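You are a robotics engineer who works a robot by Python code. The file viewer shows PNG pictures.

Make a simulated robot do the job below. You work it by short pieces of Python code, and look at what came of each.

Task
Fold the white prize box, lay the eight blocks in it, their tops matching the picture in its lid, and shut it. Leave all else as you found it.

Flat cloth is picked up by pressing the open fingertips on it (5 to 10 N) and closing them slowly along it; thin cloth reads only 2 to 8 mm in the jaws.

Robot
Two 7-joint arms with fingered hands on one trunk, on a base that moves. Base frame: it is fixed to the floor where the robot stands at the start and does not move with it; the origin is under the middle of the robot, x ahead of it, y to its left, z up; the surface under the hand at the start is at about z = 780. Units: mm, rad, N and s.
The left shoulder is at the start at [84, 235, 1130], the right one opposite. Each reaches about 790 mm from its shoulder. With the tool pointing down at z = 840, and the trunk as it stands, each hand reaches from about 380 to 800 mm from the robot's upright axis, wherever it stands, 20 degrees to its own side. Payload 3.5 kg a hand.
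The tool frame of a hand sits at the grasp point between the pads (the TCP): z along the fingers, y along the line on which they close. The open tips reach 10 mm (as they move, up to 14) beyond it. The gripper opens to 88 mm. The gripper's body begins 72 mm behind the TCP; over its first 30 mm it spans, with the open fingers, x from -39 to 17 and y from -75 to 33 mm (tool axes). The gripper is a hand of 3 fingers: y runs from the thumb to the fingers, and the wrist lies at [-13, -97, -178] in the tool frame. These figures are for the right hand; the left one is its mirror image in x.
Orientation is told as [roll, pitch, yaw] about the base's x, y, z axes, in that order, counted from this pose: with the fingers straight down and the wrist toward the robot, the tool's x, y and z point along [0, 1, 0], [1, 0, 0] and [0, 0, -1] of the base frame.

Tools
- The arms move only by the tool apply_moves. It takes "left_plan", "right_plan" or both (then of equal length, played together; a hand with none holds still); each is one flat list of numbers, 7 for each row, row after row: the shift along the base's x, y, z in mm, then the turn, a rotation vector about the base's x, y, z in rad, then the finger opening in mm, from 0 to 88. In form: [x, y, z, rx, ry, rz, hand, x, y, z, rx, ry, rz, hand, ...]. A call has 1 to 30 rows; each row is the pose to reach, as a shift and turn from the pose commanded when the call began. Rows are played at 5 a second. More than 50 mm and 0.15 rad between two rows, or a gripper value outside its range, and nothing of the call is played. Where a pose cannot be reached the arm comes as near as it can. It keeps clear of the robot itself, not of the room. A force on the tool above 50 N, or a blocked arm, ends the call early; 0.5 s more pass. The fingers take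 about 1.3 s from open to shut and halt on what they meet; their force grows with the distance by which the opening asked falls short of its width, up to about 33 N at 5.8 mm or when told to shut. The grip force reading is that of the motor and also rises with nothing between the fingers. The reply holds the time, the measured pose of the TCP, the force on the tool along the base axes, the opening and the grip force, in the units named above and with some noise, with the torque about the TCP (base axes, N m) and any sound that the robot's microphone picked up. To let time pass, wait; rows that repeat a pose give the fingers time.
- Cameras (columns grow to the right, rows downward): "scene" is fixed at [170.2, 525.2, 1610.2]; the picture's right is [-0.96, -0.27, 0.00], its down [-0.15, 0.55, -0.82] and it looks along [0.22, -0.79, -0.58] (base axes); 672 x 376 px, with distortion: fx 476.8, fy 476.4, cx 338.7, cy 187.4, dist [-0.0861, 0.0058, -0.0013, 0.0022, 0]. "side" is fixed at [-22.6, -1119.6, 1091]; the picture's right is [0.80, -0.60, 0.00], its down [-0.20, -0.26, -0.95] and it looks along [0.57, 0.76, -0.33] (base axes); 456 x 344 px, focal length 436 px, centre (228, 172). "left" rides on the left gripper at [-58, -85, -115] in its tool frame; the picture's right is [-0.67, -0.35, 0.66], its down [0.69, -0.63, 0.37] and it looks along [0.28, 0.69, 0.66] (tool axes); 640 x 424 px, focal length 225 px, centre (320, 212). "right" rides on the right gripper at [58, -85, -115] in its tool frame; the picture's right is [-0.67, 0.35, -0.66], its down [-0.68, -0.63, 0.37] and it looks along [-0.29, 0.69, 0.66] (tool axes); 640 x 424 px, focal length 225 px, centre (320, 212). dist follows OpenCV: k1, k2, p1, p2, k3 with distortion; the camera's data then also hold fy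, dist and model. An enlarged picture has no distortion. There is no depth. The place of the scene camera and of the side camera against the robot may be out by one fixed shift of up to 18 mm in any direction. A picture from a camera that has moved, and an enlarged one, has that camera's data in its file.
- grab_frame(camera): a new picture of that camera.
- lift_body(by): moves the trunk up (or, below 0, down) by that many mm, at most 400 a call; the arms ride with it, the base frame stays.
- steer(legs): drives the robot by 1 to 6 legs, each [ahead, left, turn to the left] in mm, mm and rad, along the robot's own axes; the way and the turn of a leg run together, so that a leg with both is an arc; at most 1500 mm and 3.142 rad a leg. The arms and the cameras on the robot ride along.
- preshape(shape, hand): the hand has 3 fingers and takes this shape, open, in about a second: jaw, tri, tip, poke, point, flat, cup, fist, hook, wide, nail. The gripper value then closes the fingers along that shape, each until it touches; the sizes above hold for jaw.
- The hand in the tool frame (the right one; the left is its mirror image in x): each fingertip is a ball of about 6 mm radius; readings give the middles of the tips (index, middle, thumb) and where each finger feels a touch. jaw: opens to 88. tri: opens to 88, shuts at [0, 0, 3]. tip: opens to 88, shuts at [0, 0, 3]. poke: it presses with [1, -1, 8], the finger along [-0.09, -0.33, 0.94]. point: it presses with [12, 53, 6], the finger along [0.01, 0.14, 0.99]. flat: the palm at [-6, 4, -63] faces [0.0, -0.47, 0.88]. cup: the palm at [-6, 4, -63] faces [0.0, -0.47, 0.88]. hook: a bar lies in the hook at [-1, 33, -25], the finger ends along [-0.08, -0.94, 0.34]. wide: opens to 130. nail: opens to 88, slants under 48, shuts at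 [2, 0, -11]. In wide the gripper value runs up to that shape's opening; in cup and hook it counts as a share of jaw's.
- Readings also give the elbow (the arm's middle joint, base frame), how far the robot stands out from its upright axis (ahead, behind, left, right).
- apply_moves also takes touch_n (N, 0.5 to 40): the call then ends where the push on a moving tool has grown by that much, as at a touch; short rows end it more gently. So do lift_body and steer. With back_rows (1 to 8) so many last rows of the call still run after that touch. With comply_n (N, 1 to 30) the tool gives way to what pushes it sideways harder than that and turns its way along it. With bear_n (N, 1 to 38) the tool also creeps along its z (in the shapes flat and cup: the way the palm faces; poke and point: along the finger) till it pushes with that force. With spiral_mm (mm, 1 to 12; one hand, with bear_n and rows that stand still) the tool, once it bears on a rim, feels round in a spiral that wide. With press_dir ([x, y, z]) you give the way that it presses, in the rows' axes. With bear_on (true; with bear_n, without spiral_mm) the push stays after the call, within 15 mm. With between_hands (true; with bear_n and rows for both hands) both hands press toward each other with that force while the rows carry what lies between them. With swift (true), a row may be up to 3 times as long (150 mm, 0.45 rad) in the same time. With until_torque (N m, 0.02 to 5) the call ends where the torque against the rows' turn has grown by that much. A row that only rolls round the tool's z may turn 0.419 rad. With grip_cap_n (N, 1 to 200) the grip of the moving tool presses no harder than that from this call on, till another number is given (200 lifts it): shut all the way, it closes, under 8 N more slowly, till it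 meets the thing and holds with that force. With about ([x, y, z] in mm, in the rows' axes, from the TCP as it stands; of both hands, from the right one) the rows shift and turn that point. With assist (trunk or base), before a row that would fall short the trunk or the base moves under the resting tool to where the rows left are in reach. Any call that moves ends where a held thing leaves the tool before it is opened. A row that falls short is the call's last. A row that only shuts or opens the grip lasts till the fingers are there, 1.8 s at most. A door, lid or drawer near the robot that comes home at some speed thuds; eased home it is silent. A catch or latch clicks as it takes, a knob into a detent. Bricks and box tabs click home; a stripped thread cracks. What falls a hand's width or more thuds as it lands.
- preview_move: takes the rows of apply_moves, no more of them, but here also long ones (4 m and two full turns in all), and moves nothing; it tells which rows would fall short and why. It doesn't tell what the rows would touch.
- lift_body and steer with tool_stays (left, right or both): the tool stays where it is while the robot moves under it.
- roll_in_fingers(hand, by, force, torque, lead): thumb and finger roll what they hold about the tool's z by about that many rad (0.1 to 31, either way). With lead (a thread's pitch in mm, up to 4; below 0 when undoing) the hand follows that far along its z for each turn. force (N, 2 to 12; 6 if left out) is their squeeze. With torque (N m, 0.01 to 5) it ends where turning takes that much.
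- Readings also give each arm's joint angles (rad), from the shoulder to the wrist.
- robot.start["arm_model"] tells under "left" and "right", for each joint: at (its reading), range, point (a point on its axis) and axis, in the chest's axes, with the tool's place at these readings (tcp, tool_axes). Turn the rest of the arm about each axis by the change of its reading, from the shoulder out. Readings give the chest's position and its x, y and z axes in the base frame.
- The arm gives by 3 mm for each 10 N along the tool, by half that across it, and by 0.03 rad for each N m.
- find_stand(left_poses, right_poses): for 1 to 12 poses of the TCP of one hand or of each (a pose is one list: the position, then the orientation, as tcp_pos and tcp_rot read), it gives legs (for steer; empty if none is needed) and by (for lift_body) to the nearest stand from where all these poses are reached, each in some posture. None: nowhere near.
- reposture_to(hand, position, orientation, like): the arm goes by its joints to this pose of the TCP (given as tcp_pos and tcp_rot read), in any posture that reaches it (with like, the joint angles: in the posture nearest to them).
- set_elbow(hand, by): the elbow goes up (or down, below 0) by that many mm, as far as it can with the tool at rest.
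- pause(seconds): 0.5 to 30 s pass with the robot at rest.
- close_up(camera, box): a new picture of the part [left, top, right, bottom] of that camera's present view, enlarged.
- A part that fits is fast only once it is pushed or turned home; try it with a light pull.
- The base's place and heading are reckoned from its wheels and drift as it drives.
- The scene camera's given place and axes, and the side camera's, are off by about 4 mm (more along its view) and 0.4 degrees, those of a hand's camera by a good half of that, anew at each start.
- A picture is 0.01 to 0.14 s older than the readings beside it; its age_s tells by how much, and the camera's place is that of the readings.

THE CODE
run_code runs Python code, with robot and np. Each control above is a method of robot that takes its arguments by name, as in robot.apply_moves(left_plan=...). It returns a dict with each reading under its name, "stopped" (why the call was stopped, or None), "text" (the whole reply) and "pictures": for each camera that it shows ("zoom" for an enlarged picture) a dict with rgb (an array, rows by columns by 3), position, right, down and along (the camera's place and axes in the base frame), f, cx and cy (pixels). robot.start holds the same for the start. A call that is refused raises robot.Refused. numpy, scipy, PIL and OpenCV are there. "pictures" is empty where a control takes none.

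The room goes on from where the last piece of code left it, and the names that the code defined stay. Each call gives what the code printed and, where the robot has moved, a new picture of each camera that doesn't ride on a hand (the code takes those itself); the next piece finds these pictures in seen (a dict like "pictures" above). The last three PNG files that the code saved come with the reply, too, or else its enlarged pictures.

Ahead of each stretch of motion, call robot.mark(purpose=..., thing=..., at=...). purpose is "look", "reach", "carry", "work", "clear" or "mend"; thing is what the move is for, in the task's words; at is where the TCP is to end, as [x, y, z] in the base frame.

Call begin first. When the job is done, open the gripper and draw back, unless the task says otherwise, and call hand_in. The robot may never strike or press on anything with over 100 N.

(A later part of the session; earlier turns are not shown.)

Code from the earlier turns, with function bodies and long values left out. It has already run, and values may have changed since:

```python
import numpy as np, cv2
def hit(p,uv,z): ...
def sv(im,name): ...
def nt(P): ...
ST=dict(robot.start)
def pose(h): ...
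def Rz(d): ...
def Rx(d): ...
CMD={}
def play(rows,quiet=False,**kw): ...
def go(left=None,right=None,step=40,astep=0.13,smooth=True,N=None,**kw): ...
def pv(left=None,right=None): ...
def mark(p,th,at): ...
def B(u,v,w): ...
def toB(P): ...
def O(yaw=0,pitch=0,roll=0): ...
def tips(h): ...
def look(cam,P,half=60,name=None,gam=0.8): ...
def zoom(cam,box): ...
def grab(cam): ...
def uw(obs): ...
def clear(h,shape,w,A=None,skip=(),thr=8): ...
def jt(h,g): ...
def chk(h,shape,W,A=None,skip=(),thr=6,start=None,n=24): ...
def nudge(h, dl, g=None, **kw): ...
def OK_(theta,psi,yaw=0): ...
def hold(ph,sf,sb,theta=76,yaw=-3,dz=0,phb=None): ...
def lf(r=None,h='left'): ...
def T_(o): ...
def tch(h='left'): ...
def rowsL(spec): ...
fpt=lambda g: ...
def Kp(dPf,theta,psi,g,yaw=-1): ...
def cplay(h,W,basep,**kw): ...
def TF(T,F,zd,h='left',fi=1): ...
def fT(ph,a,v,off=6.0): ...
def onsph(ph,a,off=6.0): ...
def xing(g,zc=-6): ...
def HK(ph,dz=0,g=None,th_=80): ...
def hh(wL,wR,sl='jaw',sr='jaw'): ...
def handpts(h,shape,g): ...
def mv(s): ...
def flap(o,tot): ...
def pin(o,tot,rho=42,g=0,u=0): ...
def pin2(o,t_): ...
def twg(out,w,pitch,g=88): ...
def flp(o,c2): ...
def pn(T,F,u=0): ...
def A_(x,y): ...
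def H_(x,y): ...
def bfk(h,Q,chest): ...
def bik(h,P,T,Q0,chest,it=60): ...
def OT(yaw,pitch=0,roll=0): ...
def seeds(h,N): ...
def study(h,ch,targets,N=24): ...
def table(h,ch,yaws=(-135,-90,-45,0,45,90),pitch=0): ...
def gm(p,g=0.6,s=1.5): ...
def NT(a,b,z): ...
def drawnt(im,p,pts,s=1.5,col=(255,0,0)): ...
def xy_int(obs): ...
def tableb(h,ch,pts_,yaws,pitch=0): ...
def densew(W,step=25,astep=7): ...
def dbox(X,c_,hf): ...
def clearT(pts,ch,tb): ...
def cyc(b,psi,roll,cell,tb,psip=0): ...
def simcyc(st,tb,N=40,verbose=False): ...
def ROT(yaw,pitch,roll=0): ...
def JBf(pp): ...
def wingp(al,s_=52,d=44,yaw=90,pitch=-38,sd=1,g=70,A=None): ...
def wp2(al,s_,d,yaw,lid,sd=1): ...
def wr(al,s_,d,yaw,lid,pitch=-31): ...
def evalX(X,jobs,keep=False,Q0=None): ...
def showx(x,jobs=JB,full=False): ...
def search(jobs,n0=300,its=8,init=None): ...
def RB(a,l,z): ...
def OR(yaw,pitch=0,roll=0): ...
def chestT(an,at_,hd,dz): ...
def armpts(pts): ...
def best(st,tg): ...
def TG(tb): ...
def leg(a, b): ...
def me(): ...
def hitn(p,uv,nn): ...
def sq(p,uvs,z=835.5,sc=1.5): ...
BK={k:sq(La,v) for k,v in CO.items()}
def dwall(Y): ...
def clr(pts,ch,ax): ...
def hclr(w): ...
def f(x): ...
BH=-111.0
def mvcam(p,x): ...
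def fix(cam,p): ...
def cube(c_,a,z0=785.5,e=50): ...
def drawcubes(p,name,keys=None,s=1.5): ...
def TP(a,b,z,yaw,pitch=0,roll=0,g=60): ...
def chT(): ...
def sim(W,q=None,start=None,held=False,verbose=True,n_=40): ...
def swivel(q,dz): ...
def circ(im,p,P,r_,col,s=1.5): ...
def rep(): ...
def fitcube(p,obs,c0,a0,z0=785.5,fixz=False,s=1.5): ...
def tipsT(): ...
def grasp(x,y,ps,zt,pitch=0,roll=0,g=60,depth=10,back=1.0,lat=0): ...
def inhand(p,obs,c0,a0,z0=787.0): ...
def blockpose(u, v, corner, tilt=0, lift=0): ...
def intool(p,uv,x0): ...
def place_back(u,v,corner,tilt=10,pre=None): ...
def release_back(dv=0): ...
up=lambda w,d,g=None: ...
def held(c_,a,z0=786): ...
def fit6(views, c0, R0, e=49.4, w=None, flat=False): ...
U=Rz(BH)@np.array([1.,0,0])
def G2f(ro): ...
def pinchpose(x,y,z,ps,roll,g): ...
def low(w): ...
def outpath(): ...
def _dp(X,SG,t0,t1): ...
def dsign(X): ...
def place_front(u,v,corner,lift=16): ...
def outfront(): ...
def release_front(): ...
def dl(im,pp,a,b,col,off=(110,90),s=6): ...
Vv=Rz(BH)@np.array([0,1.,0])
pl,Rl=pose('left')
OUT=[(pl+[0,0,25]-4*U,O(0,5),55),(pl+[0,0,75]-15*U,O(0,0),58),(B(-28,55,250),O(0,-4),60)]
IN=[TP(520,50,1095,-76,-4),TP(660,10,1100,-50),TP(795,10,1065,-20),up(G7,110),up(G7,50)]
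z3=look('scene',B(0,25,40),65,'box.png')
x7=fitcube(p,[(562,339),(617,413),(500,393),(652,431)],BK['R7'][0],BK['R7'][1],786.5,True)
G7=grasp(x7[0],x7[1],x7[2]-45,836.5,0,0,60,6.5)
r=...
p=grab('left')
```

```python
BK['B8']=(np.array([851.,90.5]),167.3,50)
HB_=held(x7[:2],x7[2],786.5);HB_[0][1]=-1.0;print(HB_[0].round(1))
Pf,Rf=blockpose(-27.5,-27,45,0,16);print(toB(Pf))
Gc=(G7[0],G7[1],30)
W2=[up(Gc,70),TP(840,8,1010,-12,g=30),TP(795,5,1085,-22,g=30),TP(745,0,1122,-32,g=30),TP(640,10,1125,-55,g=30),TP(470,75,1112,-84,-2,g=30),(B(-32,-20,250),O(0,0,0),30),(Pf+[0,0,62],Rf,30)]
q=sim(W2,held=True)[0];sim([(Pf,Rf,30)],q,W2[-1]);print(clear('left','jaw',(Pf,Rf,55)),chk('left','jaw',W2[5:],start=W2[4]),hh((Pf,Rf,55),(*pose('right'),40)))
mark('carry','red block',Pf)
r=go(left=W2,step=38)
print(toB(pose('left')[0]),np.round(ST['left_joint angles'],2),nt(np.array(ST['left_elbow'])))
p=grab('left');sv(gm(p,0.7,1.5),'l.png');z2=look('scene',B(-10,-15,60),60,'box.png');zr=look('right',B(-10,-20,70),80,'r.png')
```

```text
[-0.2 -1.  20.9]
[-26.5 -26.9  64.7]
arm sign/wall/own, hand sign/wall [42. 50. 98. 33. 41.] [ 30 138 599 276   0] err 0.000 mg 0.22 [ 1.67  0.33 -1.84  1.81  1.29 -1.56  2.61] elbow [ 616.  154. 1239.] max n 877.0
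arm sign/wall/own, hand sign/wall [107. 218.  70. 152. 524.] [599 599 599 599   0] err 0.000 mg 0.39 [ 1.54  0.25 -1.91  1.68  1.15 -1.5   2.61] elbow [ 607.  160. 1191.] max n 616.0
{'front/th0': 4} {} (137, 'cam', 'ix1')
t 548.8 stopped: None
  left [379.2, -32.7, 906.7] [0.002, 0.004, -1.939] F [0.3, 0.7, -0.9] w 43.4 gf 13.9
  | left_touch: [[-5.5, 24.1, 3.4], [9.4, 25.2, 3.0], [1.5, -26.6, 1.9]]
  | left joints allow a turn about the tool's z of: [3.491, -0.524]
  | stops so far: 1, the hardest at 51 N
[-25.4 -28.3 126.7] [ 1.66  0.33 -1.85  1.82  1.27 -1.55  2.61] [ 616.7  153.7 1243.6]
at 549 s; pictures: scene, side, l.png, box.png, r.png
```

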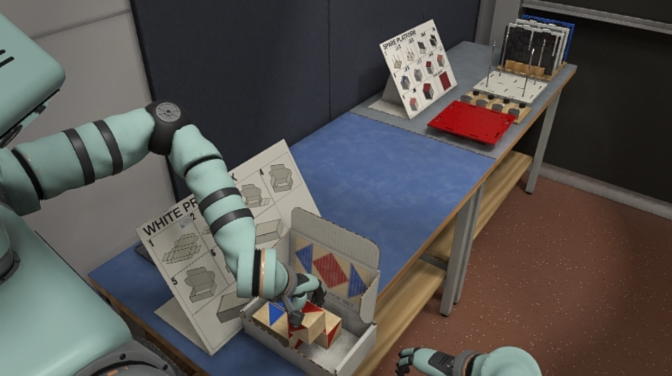

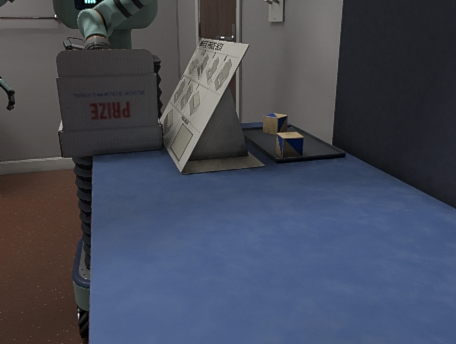

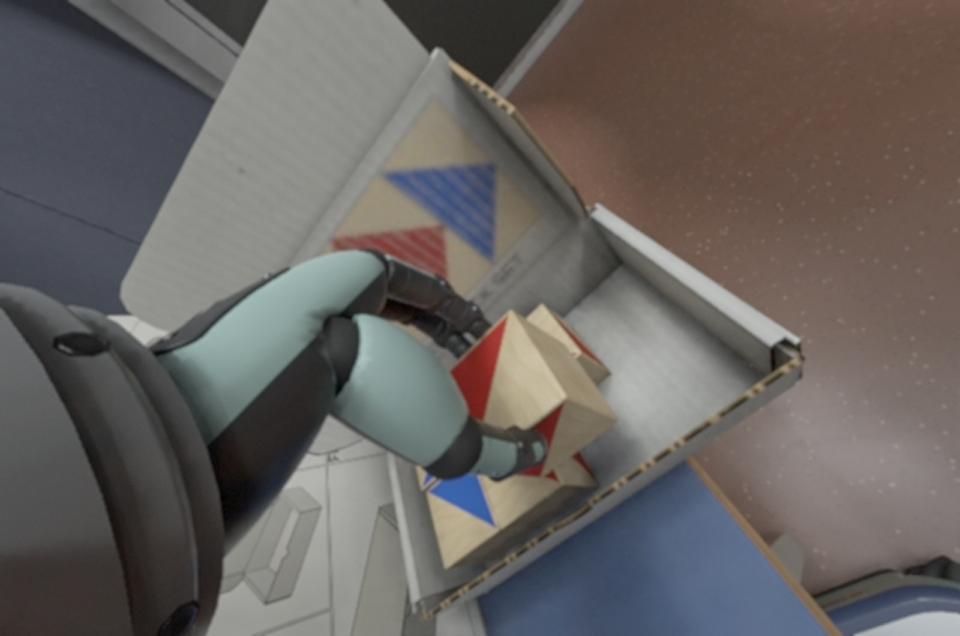

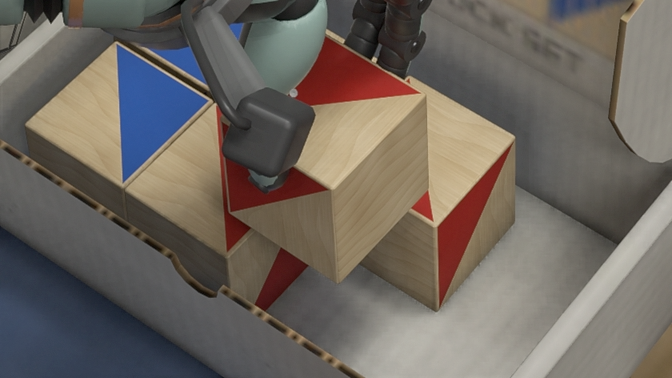

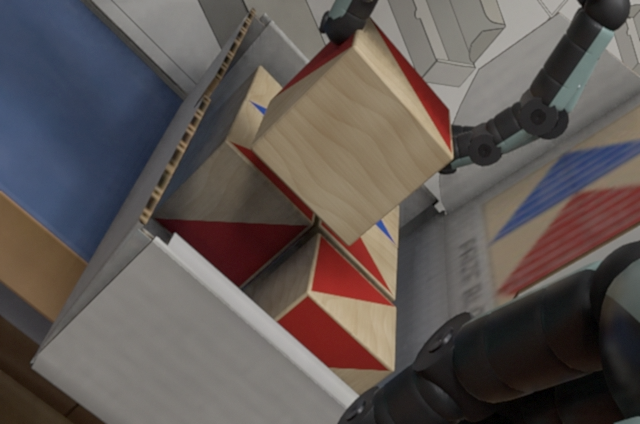

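```python
pl,Rl=pose('left');c0=pl+Rl@HB_[0];R0=Rl@HB_[1];print(toB(c0))
oS=[(426,94),(331,192),(338,284),(429,188),(228,211),(327,30)];oL=[(511,310),(567,396),(618,419)];oR=[(355,47),(453,158),(350,246),(251,150)]
fit6([(z2,1,oS),(zr,1,oR)],c0,R0);cR,RR=fit6([(z2,1,oS),(p,1.5,oL),(zr,1,oR)],c0,R0)
fit6([(z2,1,[(516,137),(436,226),(438,312),(515,224)]),(p,1.5,[(541,303),(609,373)]),(zr,1,[(319,231),(395,304),(394,371),(308,295)])],B(25,-26,31),Rz(BH))
```

```text
[-26.4 -28.4 105.8]
centre [-26.4 -25.8 105.2] rot(box) [ 0.4 -0.3 -2.1] res 2.4
centre [-26.9 -26.5 105.7] rot(box) [ 0.9 -0.4 -1.6] res 2.4
centre [ 25.8 -26.5  30.8] rot(box) [1.2 0.3 0.6] res 1.1
at 549 s; pictures: none, as the robot has not moved
```

```python
Rb=Rz(BH)@Rz(-1.6)@Rx(0.3)@Rz(-BH)@R0;cb=B(-26.8,-26.4,105.8);HB_=(Rl.T@(cb-pl),Rl.T@Rb);print(HB_[0].round(1))
Pf,Rf=blockpose(-28.3,-27.5,45,0,16)
r=go(left=[(Pf+[0,0,40]-0.7*U,Rf,30),(Pf+[0,0,4],Rf,30)],step=12,touch_n=4,smooth=False)
e=Pf+[0,0,4]+1.5*Vv-pose('left')[0];print('err',(Rz(-BH)@e).round(1));e[2]=0
if not r['stopped']:
    r=play({'left':[(Pf+e*0.9+[0,0,d],Rf,30) for d in(2,0.5,-1,-2.5,-4)]},touch_n=2.5);print(toB(pose('left')[0]),toB(Pf),lf(),tips('left'))
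p=grab('left');sv(gm(p,0.7,1.5),'l.png');z2=look('scene',B(-10,-15,40),60,'box.png')
```

```text
[ 1.8 -1.4 20.9]
t 551.6 stopped: None
  left [379.9, -30.4, 849.1] [-0.003, 0.001, -1.915] F [0.1, -0.4, -0.5] w 43.0 gf 14.2
  | left_touch: [[-5.1, 25.2, 2.7], [8.1, 25.0, 2.9], [0.8, -26.3, 2.9]]
  | left joints allow a turn about the tool's z of: [3.316, -0.349]
  | stops so far: 1, the hardest at 51 N
err [ 0.9  0.7 -0.4]
t 553.1 stopped: stopped in row 5 (left hand): the force on the tool changed by as much as was asked; the commanded pose now lies on the row's line, as far along as the tool got
  left [378.2, -32.1, 844.6] [-0.003, 0.001, -1.915] F [0.2, -0.2, 0.4] w 43.0 gf 14.2
  | left_touch: [[-5.4, 25.2, 2.8], [9.4, 24.9, 3.1], [-0.8, -24.9, 2.2]]
  | left joints allow a turn about the tool's z of: [3.316, -0.349]
  | stops so far: 1, the hardest at 51 N
  | stopped in row 5 (left hand): the force on the tool changed by as much as was asked; the commanded pose now lies on the row's line, as far along as the tool got
[-25.6 -29.4  64.6] [-26.9 -29.3  64.7] (array([0.1, 0.3, 0.4]), array([-0.01, -0.03,  0.01])) [[  3.3 -34.   61.3]
 [  1.9 -20.   61.9]
 [-55.2 -29.4  62.5]]
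at 553 s; pictures: scene, side, l.png, box.png
```

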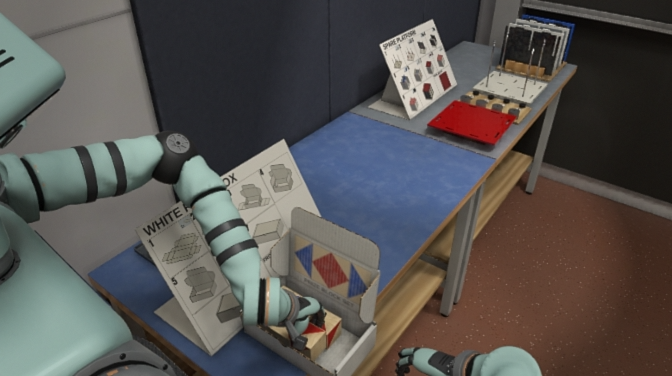

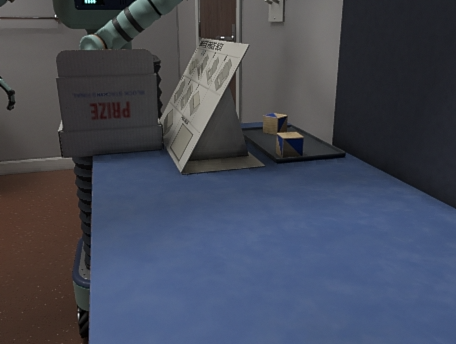

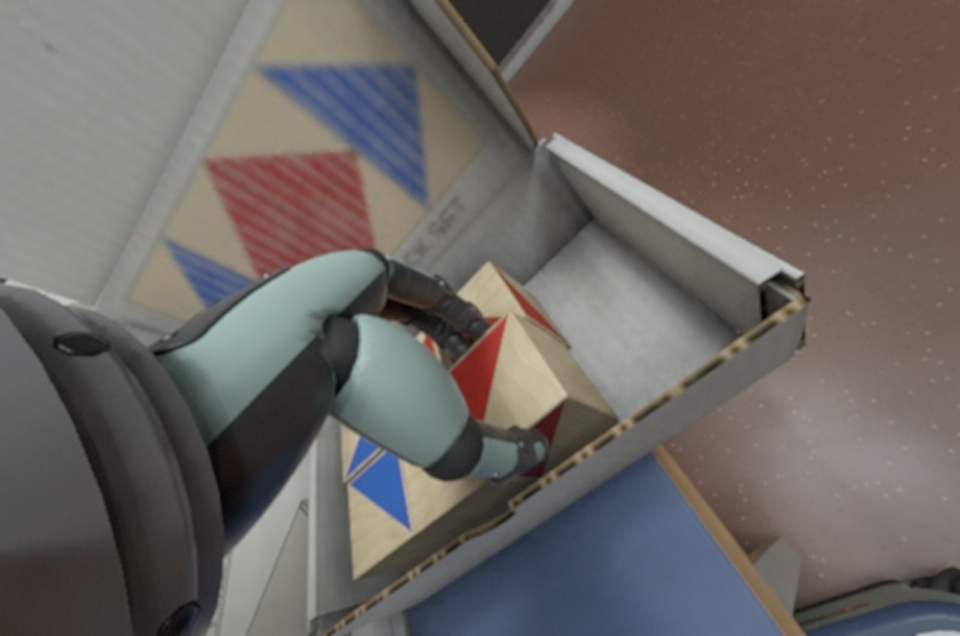

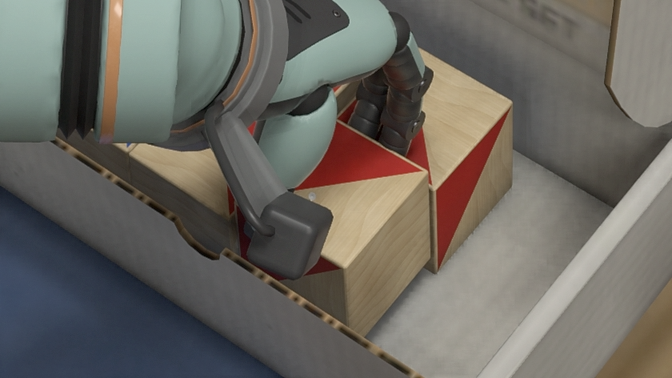

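```python
OUT=outfront()
G8=grasp(851,90.5,-57.7,836.5,0,0,62,9)
IN=[TP(470,45,1095,-76,-4),TP(660,10,1100,-50),TP(805,30,1070,-32),TP(845,70,960,-42),up(G8,50)]
for k in (3,4,5): q8=sim(OUT+IN[:k])[0]
q8=sim(OUT+IN+[G8])[0];print(chk('left','jaw',OUT))
for tt in(-40,0):
  P8=grasp(852,tt,-93,836.5,0,0,30,9)
  q=sim([up(G8,10,30),up(grasp(852,(90+tt)/2,-72,836.5,0,0,30,9),12),up(P8,6),P8],q8,G8,False)[0]
  R8=grasp(852,tt,-3,836.5,0,0,62,10)
  q=sim([up(P8,18,66),up(grasp(852,tt,-48,836.5,0,0,74,9),22),up(R8,16,66),R8],q,P8)[0]
```

```text
arm sign/wall/own, hand sign/wall [108.  29.  70.  40. 109.] [  0 599   0 506 599] err 0.000 mg 0.36 [ 1.82  1.5  -1.9   1.98  1.67 -1.68  2.48] elbow [ 898.  302. 1347.] max n 898.0
arm sign/wall/own, hand sign/wall [84.  3. 70. 42. 81.] [599 599   0 430 599] err 0.000 mg 0.36 [ 1.53  1.59 -1.98  2.06  1.17 -1.3   2.39] elbow [ 924.  327. 1308.] max n 924.0
arm sign/wall/own, hand sign/wall [74. -1. 70. 40. 81.] [583 599   0 568 568] err 0.000 mg 0.36 [ 1.32  1.54 -2.03  2.01  0.7  -0.99  2.34] elbow [ 928.  324. 1276.] max n 928.0
arm sign/wall/own, hand sign/wall [74. -2. 70. 39. 81.] [552 552   0 537 522] err 0.000 mg 0.36 [ 1.2   1.42 -2.02  1.89  0.57 -0.96  2.46] elbow [ 919.  302. 1244.] max n 929.0
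{}
arm sign/wall/own, hand sign/wall [ 79.   6. 208.  55.  58.] [ 30  76 599   0 583] err 0.000 mg 0.37 [ 1.33  1.17 -2.17  1.26  0.44 -0.07  1.76] elbow [ 871.  241. 1230.] max n 921.0
arm sign/wall/own, hand sign/wall [ 25.  54. 179.  29.  49.] [568  30 599 568 506] err 0.000 mg 0.30 [ 1.41  0.81 -2.21  1.01  1.82 -1.21  2.59] elbow [ 782.  182. 1207.] max n 871.0
arm sign/wall/own, hand sign/wall [ 79.   6. 217.  55.  58.] [ 46  92 552   0 583] err 0.000 mg 0.46 [ 1.27  1.3  -2.08  1.46  0.28 -0.19  1.86] elbow [ 897.  270. 1236.] max n 921.0
arm sign/wall/own, hand sign/wall [ 25.  30. 191.  29.  49.] [568  30 599 568 506] err 0.000 mg 0.21 [ 1.39  0.96 -2.12  1.27  1.64 -1.29  2.78] elbow [ 818.  200. 1220.] max n 897.0
at 553 s; pictures: none, as the robot has not moved
```

```python
qo=sim(OUT,verbose=False)[0]
for ps,ro,pi_ in((-57.7,15,0),(-57.7,25,0),(-57.7,35,0),(32.3,28,0),(32.3,36,0)):
    G8=grasp(851,90.5,ps,836.5,pi_,ro,62,9)
    if ps<0: IN=[TP(470,45,1095,-76,-4),TP(660,0,1100,-50),TP(810,0,1070,-35,0,8),TP(858,40,950,-42,0,ro*0.8),up(G8,40)]
    else: IN=[TP(470,45,1095,-76,-4),TP(660,0,1100,-50),TP(810,10,1070,-15,0,12),TP(858,60,950,15,0,ro*0.9),up(G8,40)]
    print(ps,ro,end=' ');q8=sim(IN+[G8],qo,OUT[-1])[0]
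```

```text
-57.7 15 arm sign/wall/own, hand sign/wall [ 36.  20. 120.  29.  56.] [568 552   0 599 491] err 0.000 mg 0.37 [ 1.27  1.29 -2.05  1.85  0.88 -1.25  2.34] elbow [ 896.  269. 1236.] max n 907.0
-57.7 25 arm sign/wall/own, hand sign/wall [ 11.  40. 120.  15.  60.] [568 552   0 568 491] err 0.000 mg 0.37 [ 1.31  1.19 -2.08  1.8   1.05 -1.43  2.31] elbow [ 874.  244. 1229.] max n 887.0
-57.7 35 arm sign/wall/own, hand sign/wall [-11.  51. 120.  -7.  61.] [552 414   0 552 491] err 0.000 mg 0.37 [ 1.33  1.07 -2.11  1.72  1.21 -1.59  2.29] elbow [ 849.  222. 1219.] max n 876.0
32.3 28 arm sign/wall/own, hand sign/wall [ 65.  81. 120.  42.  58.] [537 353   0 307 506] err 0.000 mg 0.20 [ 1.28  0.83 -2.12  0.82  2.6  -1.88  2.73] elbow [ 797.  195. 1178.] max n 846.0
32.3 36 arm sign/wall/own, hand sign/wall [ 62.  81. 120.  42.  57.] [599 353   0 307 506] err 0.006 mg 0.06 [ 1.18  0.67 -2.11  0.43  2.8  -2.15  2.6 ] elbow [ 764.  194. 1132.] max n 846.0
at 553 s; pictures: none, as the robot has not moved
```

```python
def simq(W,q,start,held=False):
    for i,w in enumerate(W):
        q=sim([w],q,start,held,n_=12)[0];start=w
    return q
for ro in(28,31):
    G8=grasp(851,90.5,32.3,836.5,0,ro,62,11)
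    IN=[TP(470,45,1095,-76,-4),TP(660,0,1100,-50),TP(810,10,1070,-18,0,16),TP(855,65,950,14,0,ro),up(G8,40)]
    q8=simq(IN+[G8],qo,OUT[-1])
    P8=grasp(858,45,-22,836.5,0,ro,30,11);R8=grasp(858,45,-22,836.5,0,0,56,10)
    q=simq([up(grasp(853,80,20,836.5,0,ro,30,11),8),up(grasp(857,55,-10,836.5,0,ro,30,11),8),P8,R8],q8,G8);print()
print(pv(left=OUT+IN+[G8]))
```

```text
arm sign/wall/own, hand sign/wall [207. 206. 120. 179. 461.] [  0 599   0 599 599] err 0.000 mg 0.37 [ 1.97  0.79 -1.72  2.02  1.67 -1.69  2.52] elbow [ 721.  185. 1372.] max n 721.0
arm sign/wall/own, hand sign/wall [187.  95. 144.  43. 253.] [599 599   0 544 599] err 0.000 mg 0.47 [ 1.91  1.2  -1.82  1.95  1.75 -1.69  2.44] elbow [ 832.  238. 1366.] max n 832.0
arm sign/wall/own, hand sign/wall [147.  89. 184.  36.  96.] [599 435   0 217 599] err 0.000 mg 0.47 [ 1.88  1.2  -2.03  1.59  2.09 -1.95  2.53] elbow [ 837.  236. 1354.] max n 838.0
arm sign/wall/own, hand sign/wall [ 66.  90. 188.  58.  61.] [599   0   0 326 599] err 0.000 mg 0.31 [ 1.6   1.03 -2.16  1.21  2.46 -1.98  2.7 ] elbow [ 820.  202. 1279.] max n 837.0
arm sign/wall/own, hand sign/wall [ 62.  98. 188.  66.  61.] [217 599 599 217  54] err 0.000 mg 0.21 [ 1.39  0.92 -2.16  0.97  2.62 -1.91  2.79] elbow [ 810.  196. 1215.] max n 820.0
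arm sign/wall/own, hand sign/wall [ 76.  98. 182.  80.  63.] [  0   0 599   0   0] err 0.000 mg 0.21 [ 1.28  0.83 -2.13  0.81  2.61 -1.87  2.72] elbow [ 795.  194. 1177.] max n 810.0
arm sign/wall/own, hand sign/wall [ 63.  98. 182.  67.  63.] [599   0   0 599   0] err 0.000 mg 0.25 [ 1.33  0.84 -2.15  0.91  2.45 -1.81  2.63] elbow [ 794.  190. 1191.] max n 795.0
arm sign/wall/own, hand sign/wall [ 29. 119. 182.  33.  68.] [599   0 108 599 599] err 0.000 mg 0.38 [ 1.39  0.86 -2.16  1.14  2.   -1.6   2.4 ] elbow [ 796.  188. 1209.] max n 796.0
arm sign/wall/own, hand sign/wall [ 26. 129. 184.  30.  65.] [599 599   0 599 544] err 0.000 mg 0.39 [ 1.39  0.87 -2.17  1.21  1.81 -1.5   2.31] elbow [ 798.  190. 1209.] max n 798.0
arm sign/wall/own, hand sign/wall [ 26.  67. 184.  30.  64.] [  0 599   0   0 108] err 0.000 mg 0.21 [ 1.41  1.14 -2.19  1.62  1.23 -1.17  2.79] elbow [ 860.  230. 1244.] max n 860.0

arm sign/wall/own, hand sign/wall [207. 206. 120. 179. 461.] [  0 599   0 599 599] err 0.000 mg 0.37 [ 1.97  0.79 -1.72  2.02  1.67 -1.69  2.52] elbow [ 721.  185. 1372.] max n 721.0
arm sign/wall/own, hand sign/wall [187.  95. 144.  43. 253.] [599 599   0 544 599] err 0.000 mg 0.47 [ 1.91  1.2  -1.82  1.95  1.75 -1.69  2.44] elbow [ 832.  238. 1366.] max n 832.0
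arm sign/wall/own, hand sign/wall [147.  89. 184.  36.  96.] [599 435   0 217 599] err 0.000 mg 0.47 [ 1.88  1.2  -2.03  1.59  2.09 -1.95  2.53] elbow [ 837.  236. 1354.] max n 838.0
arm sign/wall/own, hand sign/wall [ 66.  90. 187.  56.  61.] [599   0 108 326 599] err 0.000 mg 0.34 [ 1.59  1.   -2.17  1.14  2.51 -2.03  2.66] elbow [ 814.  197. 1272.] max n 837.0
arm sign/wall/own, hand sign/wall [ 63.  93. 186.  67.  60.] [163 599 599 163 108] err 0.000 mg 0.17 [ 1.37  0.89 -2.16  0.88  2.69 -1.97  2.75] elbow [ 803.  193. 1205.] max n 814.0
arm sign/wall/own, hand sign/wall [ 76.  93. 178.  85.  62.] [599   0 599   0   0] err 0.000 mg 0.17 [ 1.25  0.78 -2.14  0.69  2.69 -1.95  2.67] elbow [ 786.  193. 1164.] max n 803.0
arm sign/wall/own, hand sign/wall [ 63.  93. 178.  72.  62.] [599   0   0 599   0] err 0.000 mg 0.18 [ 1.31  0.79 -2.16  0.81  2.52 -1.87  2.57] elbow [ 785.  188. 1180.] max n 786.0
arm sign/wall/own, hand sign/wall [ 30. 116. 179.  34.  66.] [599   0 108 599 544] err 0.000 mg 0.35 [ 1.38  0.82 -2.18  1.07  2.07 -1.64  2.34] elbow [ 787.  185. 1202.] max n 787.0
arm sign/wall/own, hand sign/wall [ 24. 139. 180.  29.  65.] [599 599   0 599 490] err 0.000 mg 0.37 [ 1.39  0.83 -2.19  1.15  1.87 -1.54  2.27] elbow [ 788.  185. 1204.] max n 788.0
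arm sign/wall/own, hand sign/wall [ 24.  70. 181.  29.  63.] [  0 599   0   0 163] err 0.000 mg 0.20 [ 1.43  1.13 -2.22  1.61  1.23 -1.15  2.8 ] elbow [ 857.  228. 1246.] max n 857.0

['every row is in reach']
at 553 s; pictures: scene, side
```

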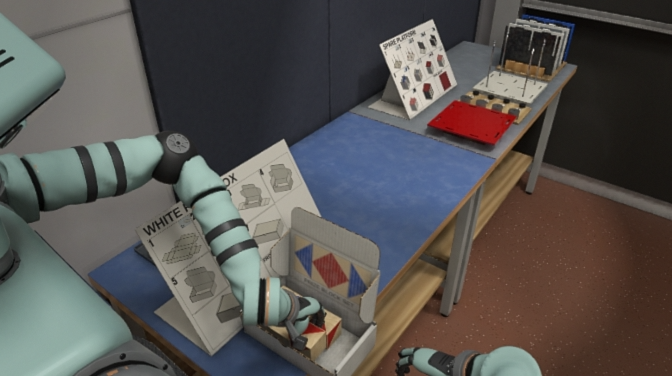

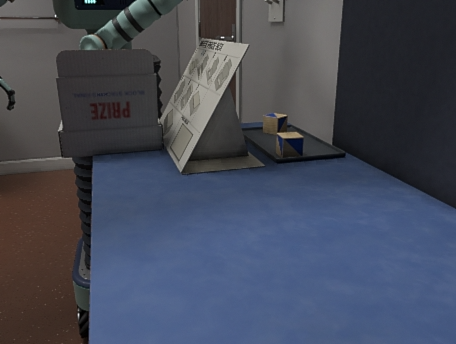

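```python
ro=28
G8=grasp(851,90.5,32.3,836.5,0,ro,62,11)
IN=[TP(470,45,1095,-76,-4),TP(660,0,1100,-50),TP(810,10,1070,-18,0,16),TP(855,65,950,14,0,ro),up(G8,40)]
mark('clear','red block',OUT[1][0])
pl,Rl=pose('left');CMD.pop('left',None)
r=play({'left':[(pl+1.5*Vv+[0,0,1],Rl,30),(pl+1.5*Vv+[0,0,1],Rl,48),(pl+1.5*Vv+[0,0,1],Rl,52)]},quiet=True)
r=go(left=OUT[:2],step=25,quiet=True)
mark('reach','blue block',G8[0])
r=go(left=OUT[2:]+IN,step=42)
print(nt(pose('left')[0]),np.round(ST['left_joint angles'],2),nt(np.array(ST['left_elbow'])))
p=grab('left');drawcubes(p,'l.png',['B1','B8']);z3=look('scene',B(0,0,40),70,'box.png')
```

```text
t 561.3 stopped: None
  left [827.2, -222.3, 867.8] [0.493, -0.005, 0.203] F [0.2, -0.3, -0.9] w 61.4 gf 0.1
  | left joints allow a turn about the tool's z of: [3.491, -0.175]
  | stops so far: 1, the hardest at 51 N
[851.9  88.9 867.8] [ 1.4   0.92 -2.17  0.97  2.64 -1.91  2.79] [ 810.   199.1 1215.6]
at 561 s; pictures: scene, side, l.png, box.png
```

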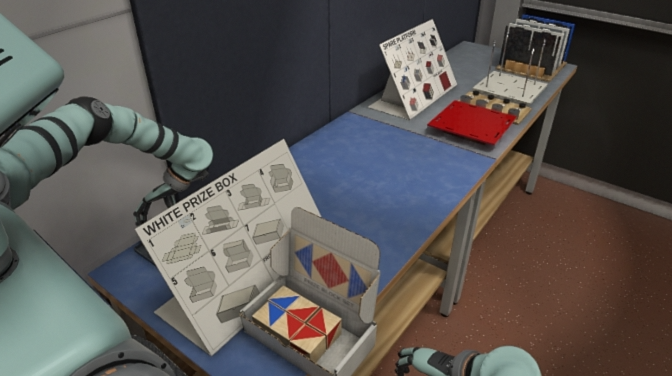

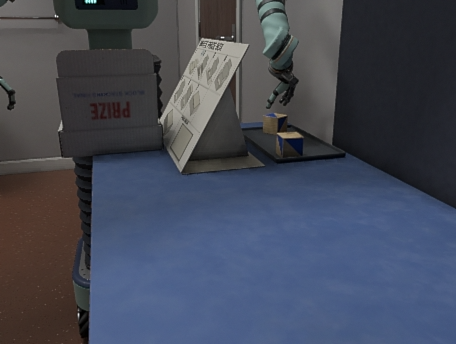

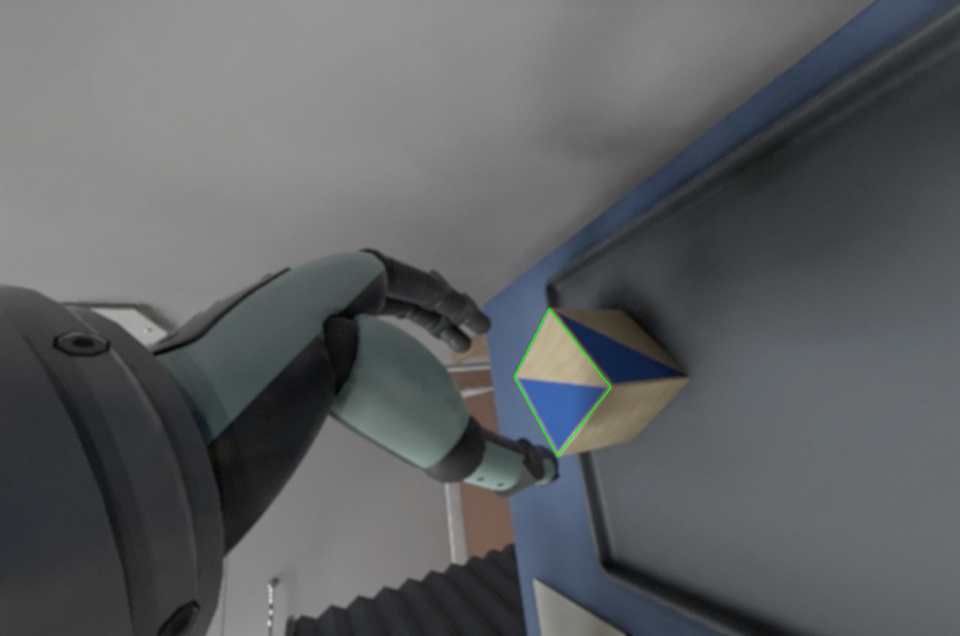

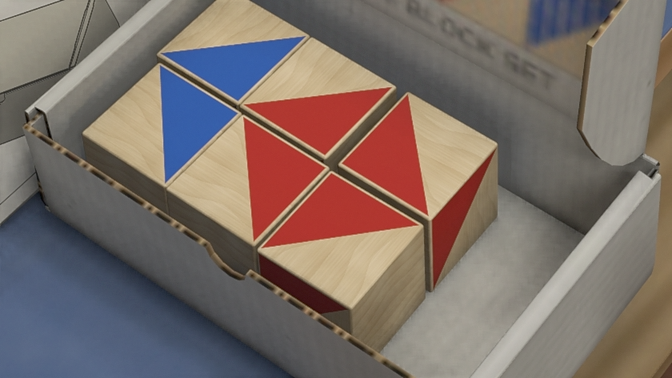

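```python
x8=fitcube(p,[(550,308),(612,386),(559,457),(515,377),(690,377),(624,309)],BK['B8'][0],BK['B8'][1],786.5,True)
ps=x8[2]-135
G8=grasp(x8[0],x8[1],ps,836.5,0,ro,61,11)
r=go(left=[G8],step=14,touch_n=4)
if not r['stopped']:
    r=play({'left':[(G8[0],G8[1],30)]})
print(nt(pose('left')[0]),nt(G8[0]),np.round(ST['left_joint angles'],2))
HB_=held(x8[:2],x8[2],786.5);print(HB_[0])
P8=grasp(862,35,-22,836.5,0,ro,30,11)
Wt=[up(grasp(853,82,22,836.5,0,ro,30,11),8),up(grasp(859,52,-6,836.5,0,ro,30,11),9),up(P8,4)]
q,wo,mg,er=sim(Wt+[P8])
if 42<ST['left_grip_width']<47 and wo.min()>15:
    mark('work','blue block',P8[0])
    r=go(left=Wt,step=20,astep=0.12)
    r=play({'left':[up(P8,d) for d in(2,0.5,-1,-2.5,-4)]},touch_n=2.5)
    print(nt(pose('left')[0]),nt(P8[0]),np.round(ST['left_joint angles'],2))
p=grab('left');sv(gm(p,0.7,1.5),'l.png')
```

```text
cube [851.   88.8 167.4 786.5] res 1.4
t 563.3 stopped: None
  left [825.7, -225.4, 826.4] [0.493, -0.005, 0.203] F [0.5, 0.7, -0.6] w 61.4 gf 0.0
  | left joints allow a turn about the tool's z of: [3.142, -0.175]
  | stops so far: 1, the hardest at 51 N
t 564.5 stopped: None
  left [826.0, -225.3, 826.4] [0.493, -0.005, 0.203] F [0.4, -0.1, -0.8] w 45.0 gf 14.4
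  | left_mean force: [0.1, 0.16, 0.15]
  | left_touch: [[-5.0, 26.7, 3.0], [9.3, 25.2, 3.3], [-0.2, -25.3, 3.1]]
  | right_mean force: [-0.29, 0.15, 0.04]
  | left joints allow a turn about the tool's z of: [3.142, -0.175]
  | stops so far: 1, the hardest at 51 N
[851.9  85.7 826.4] [851.5  86.2 827.9] [ 1.26  0.83 -2.08  0.79  2.59 -1.91  2.75]
[-4.33379686  0.89463339 14.59115889]
arm sign/wall/own, hand sign/wall [ 27.  97. 182.  31.  58.] [583   0   0 583 491] err 0.000 mg 0.26 [ 1.35  0.87 -2.1   1.14  1.8  -1.54  2.27] elbow [ 800.  192. 1199.] max n 801.0
t 566.8 stopped: None
  left [815.5, -277.2, 830.3] [0.495, -0.004, -0.745] F [0.0, -0.3, -0.2] w 44.3 gf 13.9
  | left_touch: [[-5.0, 24.7, 3.0], [10.3, 25.7, 3.1], [0.6, -24.7, 3.7]]
  | left joints allow a turn about the tool's z of: [2.269, -0.698]
  | stops so far: 1, the hardest at 51 N
t 568.1 stopped: stopped in row 4 (left hand): the force on the tool changed by as much as was asked; the commanded pose now lies on the row's line, as far along as the tool got
  left [815.4, -277.5, 826.9] [0.496, -0.003, -0.743] F [0.0, -0.3, -1.0] w 43.5 gf 14.1
  | left_touch: [[-5.1, 25.4, 3.1], [8.3, 24.2, 3.2], [0.1, -26.3, 1.9]]
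  | left joints allow a turn about the tool's z of: [2.269, -0.524]
  | stops so far: 1, the hardest at 51 N
  | stopped in row 4 (left hand): the force on the tool changed by as much as was asked; the commanded pose now lies on the row's line, as far along as the tool got
[860.7  33.1 826.9] [860.2  33.1 827.9] [ 1.34  0.87 -2.08  1.14  1.8  -1.56  2.28]
at 568 s; pictures: scene, side, l.png
```

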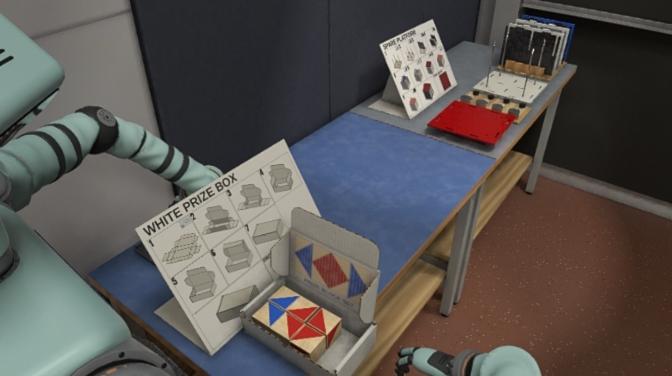

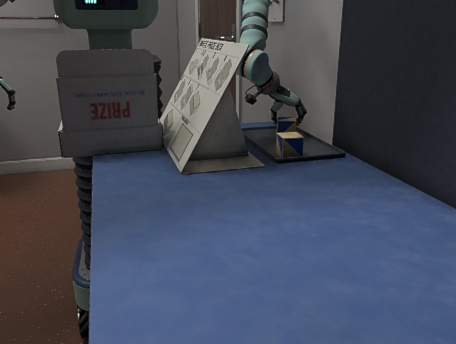

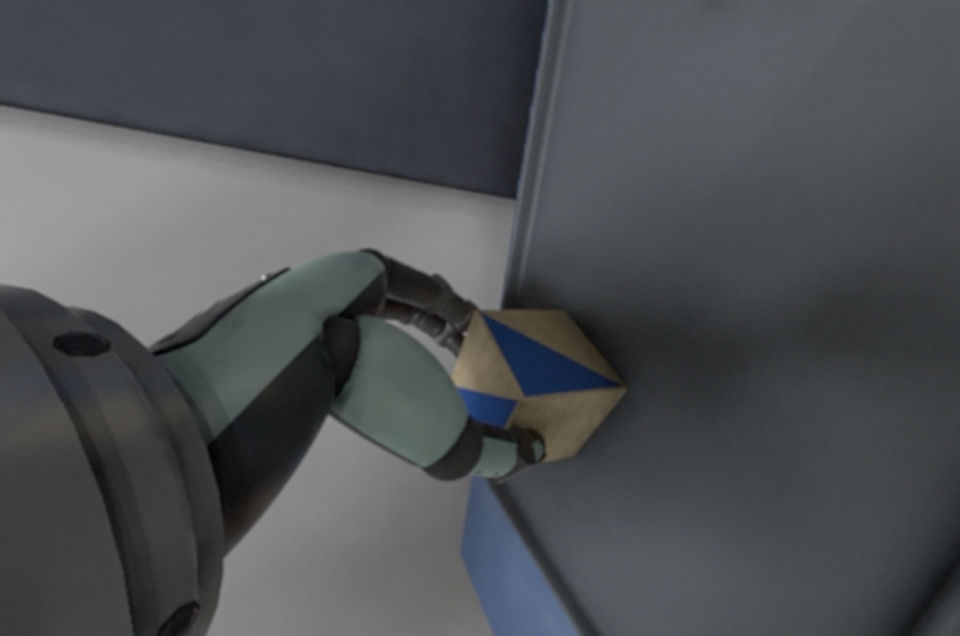

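```python
pl,Rl=pose('left');cb=nt(pl+Rl@HB_[0]);print(cb)
x8=fitcube(p,[(480,310),(523,396),(628,388),(565,310),(574,457)],cb[:2],113,786.5,True)
R8=grasp(x8[0],x8[1],x8[2]-135,836.5,0,0,58,9.5,1.0,0)
mark('reach','blue block',R8[0]);CMD.pop('left',None)
r=play({'left':[(pl,Rl,50),(pl,Rl,57)]},quiet=True)
r=go(left=[R8],step=15,astep=0.11,quiet=True)
r=play({'left':[(R8[0],R8[1],30)]})
print(nt(pose('left')[0]),nt(R8[0]),np.round(ST['left_joint angles'],2))
BK['B8']=(x8[:2],x8[2],50);p=grab('left');drawcubes(p,'l.png',['B8'])
```

```text
[862.7  35.7 812. ]
cube [859.3  35.4 113.8 786.5] res 3.0
t 571.9 stopped: None
  left [814.0, -274.9, 829.5] [-0.002, 0.003, -0.739] F [1.0, -1.0, -0.3] w 45.1 gf 14.0
  | left_mean force: [-0.01, 0.2, 0.13]
  | left_touch: [[-4.5, 25.7, 2.5], [9.5, 26.0, 3.1], [0.4, -24.5, 2.2]]
  | right_mean force: [0.04, 0.11, 0.04]
  | left joints allow a turn about the tool's z of: [2.967, -1.047]
  | stops so far: 1, the hardest at 51 N
[858.4  35.1 829.5] [858.   34.8 830.3] [ 1.35  1.16 -2.07  1.58  1.25 -1.22  2.74]
at 572 s; pictures: scene, side, l.png
```

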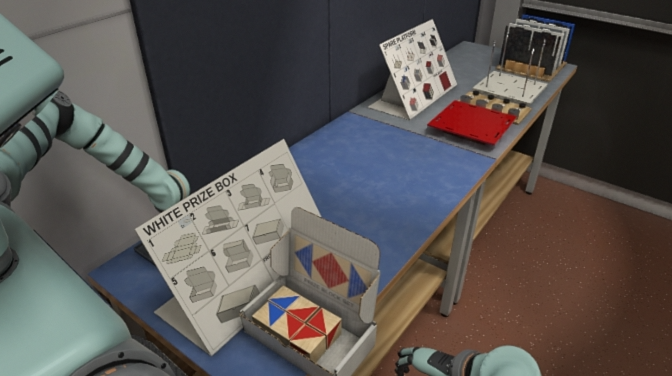

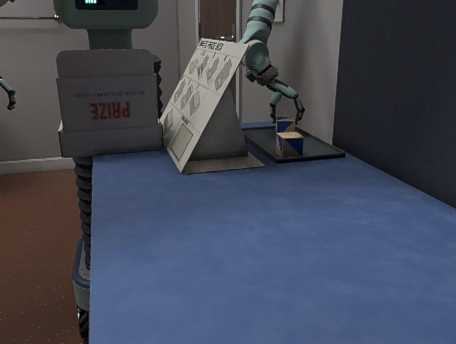

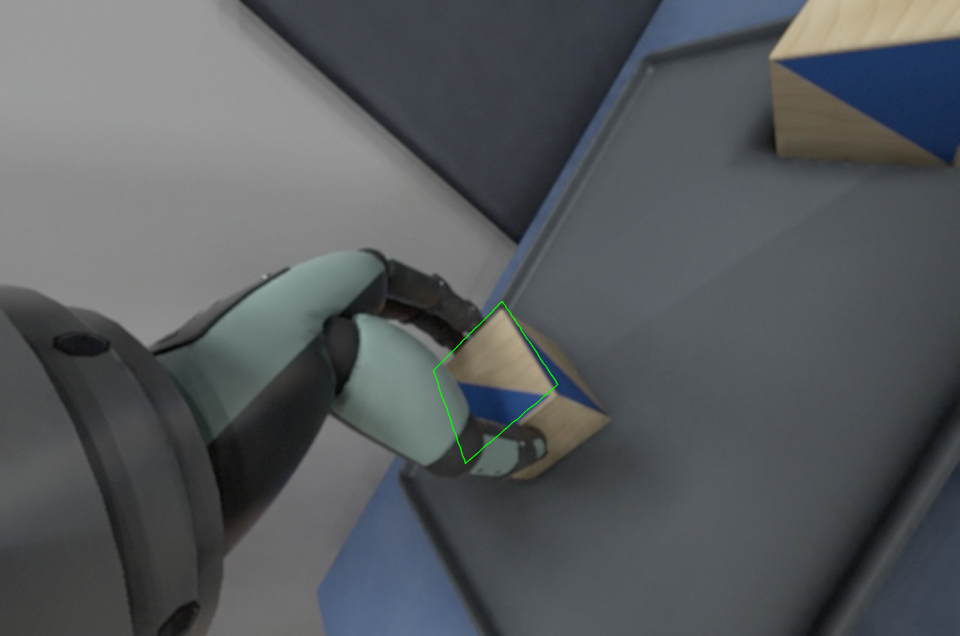

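```python
x8b=fitcube(p,[(503,306),(556,393),(611,420)],x8[:2],x8[2],786.5,False)
HB_=held(x8b[:2],x8b[2],786.5);HB_[0][1]=-1.0;print(HB_[0].round(1))
Pf,Rf=blockpose(26,-79,135,10);print(toB(Pf))
Gc=(R8[0],R8[1],30)
W2=[up(Gc,70),TP(838,22,1010,-26,g=30),TP(795,12,1085,-32,g=30),TP(745,5,1122,-38,g=30),TP(640,10,1125,-56,g=30),TP(450,68,1110,-84,-4,g=30),(B(-18,-62,250),O(0,-8,0),30),(B(-4,-76,155),O(0,-10),30),(B(3,-79,115),O(0,-10),30)]
q=sim(W2,held=True)[0];sim([(Pf,Rf,30)],q,W2[-1]);print(clear('left','jaw',(Pf,Rf,55)),chk('left','jaw',W2[5:]+[(Pf,Rf,44)],start=W2[4]),hh((Pf,Rf,55),(*pose('right'),40)))
mark('carry','blue block',Pf)
r=go(left=W2,step=38)
print(toB(pose('left')[0]),np.round(ST['left_joint angles'],2),nt(np.array(ST['left_elbow'])))
p=grab('left');sv(gm(p,0.7,1.5),'l.png');z2=look('scene',B(10,-60,60),60,'box.png');zr=look('right',B(10,-60,80),90,'r.png')
```

```text
cube [857.2  37.3 112.  787.4] res 1.2
[ 1.7 -1.  18. ]
[ 19.2 -80.6  49.7]
arm sign/wall/own, hand sign/wall [40. 33. 90. 33. 63.] [ 30 122 599 261  76] err 0.000 mg 0.27 [ 1.7   0.1  -1.93  1.56  1.21 -1.54  2.69] elbow [ 552.  173. 1230.] max n 894.0
arm sign/wall/own, hand sign/wall [130. 218.  88. 199. 574.] [599 599 230 599   0] err 0.000 mg 0.32 [ 1.55  0.01 -2.01  1.32  1.1  -1.42  2.63] elbow [ 541.  185. 1176.] max n 552.0
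{'back/ix0': 4, 'back/ix1': 4, 'back/md0': 5, 'back/md1': 5, 'lid/ix0': 4, 'lid/ix1': 4, 'lid/ix2': 5, 'lid/md0': 5, 'lid/md1': 5, 'lid/md2': 6} {} (71, 'cam', 'ix1')
t 578.3 stopped: None
  left [321.4, -41.6, 893.2] [-0.007, -0.173, -1.939] F [1.2, 0.3, -0.4] w 43.8 gf 14.3
  | left_touch: [[-5.6, 25.4, 3.1], [8.8, 25.1, 3.8], [-0.2, -25.8, 3.1]]
  | left joints allow a turn about the tool's z of: [2.967, -0.698]
  | stops so far: 1, the hardest at 51 N
[  3.7 -79.  113.2] [ 1.6   0.15 -1.85  1.58  1.15 -1.62  2.66] [ 570.5  169.8 1212.7]
at 578 s; pictures: scene, side, l.png, box.png, r.png
```

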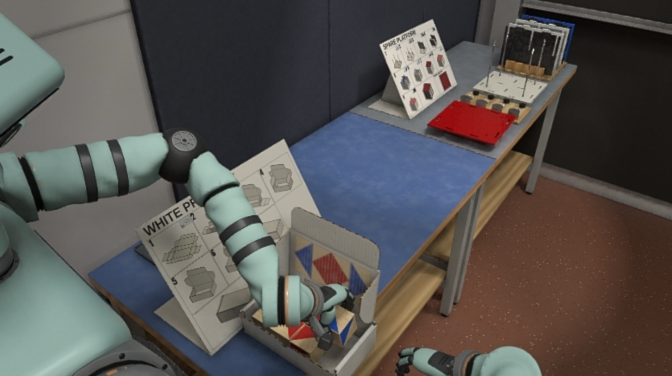

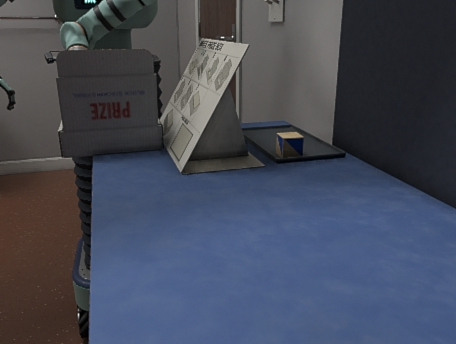

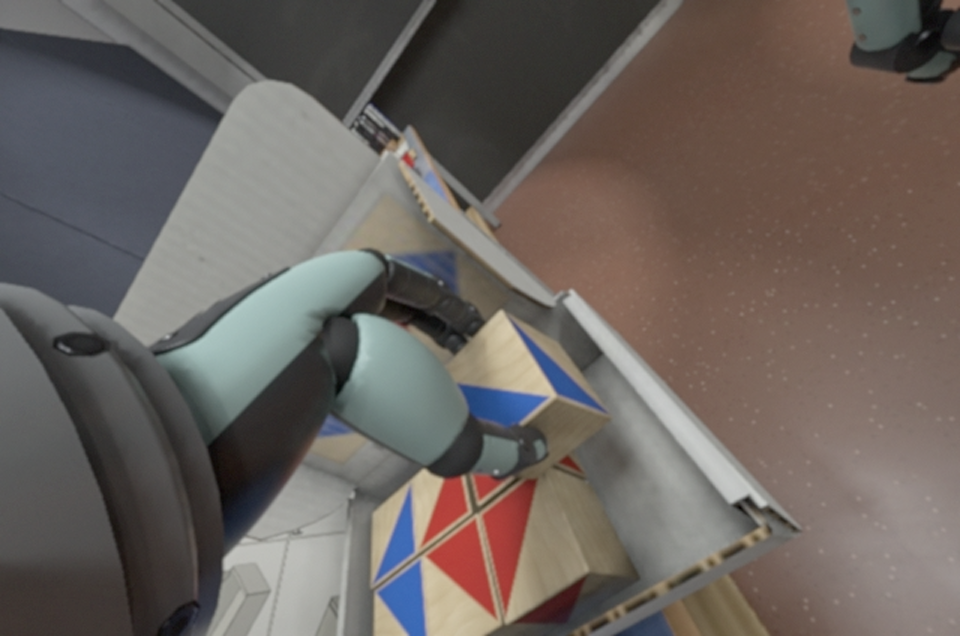

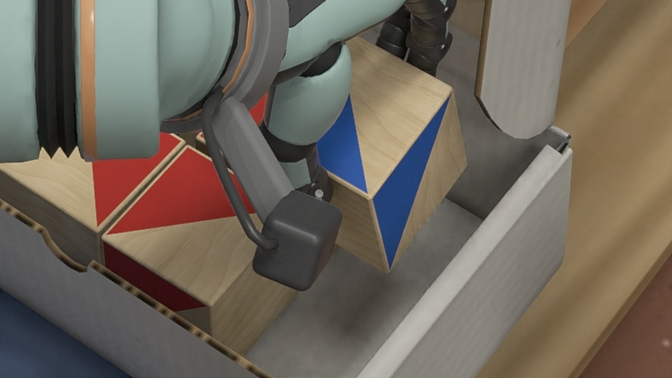

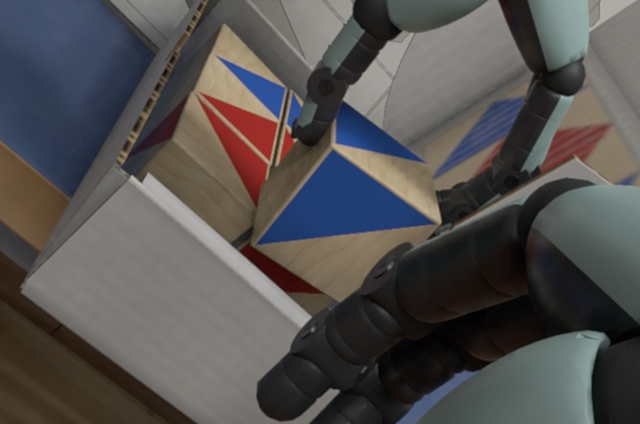

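```python
pl,Rl=pose('left');c0=pl+Rl@HB_[0];R0=Rl@HB_[1];print(toB(c0))
oS=[(453,88),(371,198),(389,273),(467,163)];oL=[(503,310),(556,395),(610,420)];oR=[(332,145),(442,224),(250,245)]
fit6([(z2,1,oS),(zr,1,oR)],c0,R0);cR,RR=fit6([(z2,1,oS),(p,1.5,oL),(zr,1,oR)],c0,R0)
for nm,ob,g0 in(('R7',[(329,168),(422,224),(350,311),(257,252),(425,298)],(-28,-26)),('R4',[(408,93),(498,144),(429,219),(339,165),(431,293),(497,217)],(25,-26))):
    print(nm,end=' ');fit6([(z3,1,ob)],B(*g0,31.5),Rz(BH),flat=True)
print([toB(hit(z3,np.array(uv),786.5)) for uv in[(583,235),(500,186)]],toB(hit(p,np.array([603,355])/1.5,786.5)))
```

```text
[  5.8 -77.5  95.3]
centre [  7.8 -73.9  95.4] rot(box) [-1.8  0.   1.5] res 1.5
centre [  7.2 -74.6  95.9] rot(box) [-0.6 -0.1  1.6] res 1.9
R7 centre [-29.8 -25.7  31.5] rot(box) [-0.  -0.   1.3] res 2.2
R4 centre [ 24.8 -26.2  31.5] rot(box) [-0.   0.  -0.2] res 1.1
[array([ 64.3, -88.9,   6.5]), array([ 64.3, -42.4,   6.5])] [  63.2 -107.8    6.5]
at 578 s; pictures: none, as the robot has not moved
```

```python
zz=zoom('left',[350,180,560,400]);im=gm(zz,0.7,1.5)
for v_,c_ in((-105,(0,255,0)),(-110,(255,255,0)),(-115,(255,0,0)),(-120,(0,255,255))):
    for u0 in(-50,0,45): dl(im,zz,(u0,v_,6.0),(u0+8,v_,6.0),c_,(0,0),1.5)
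sv(im,'a.png')
```

```text
at 578 s; pictures: a.png
```

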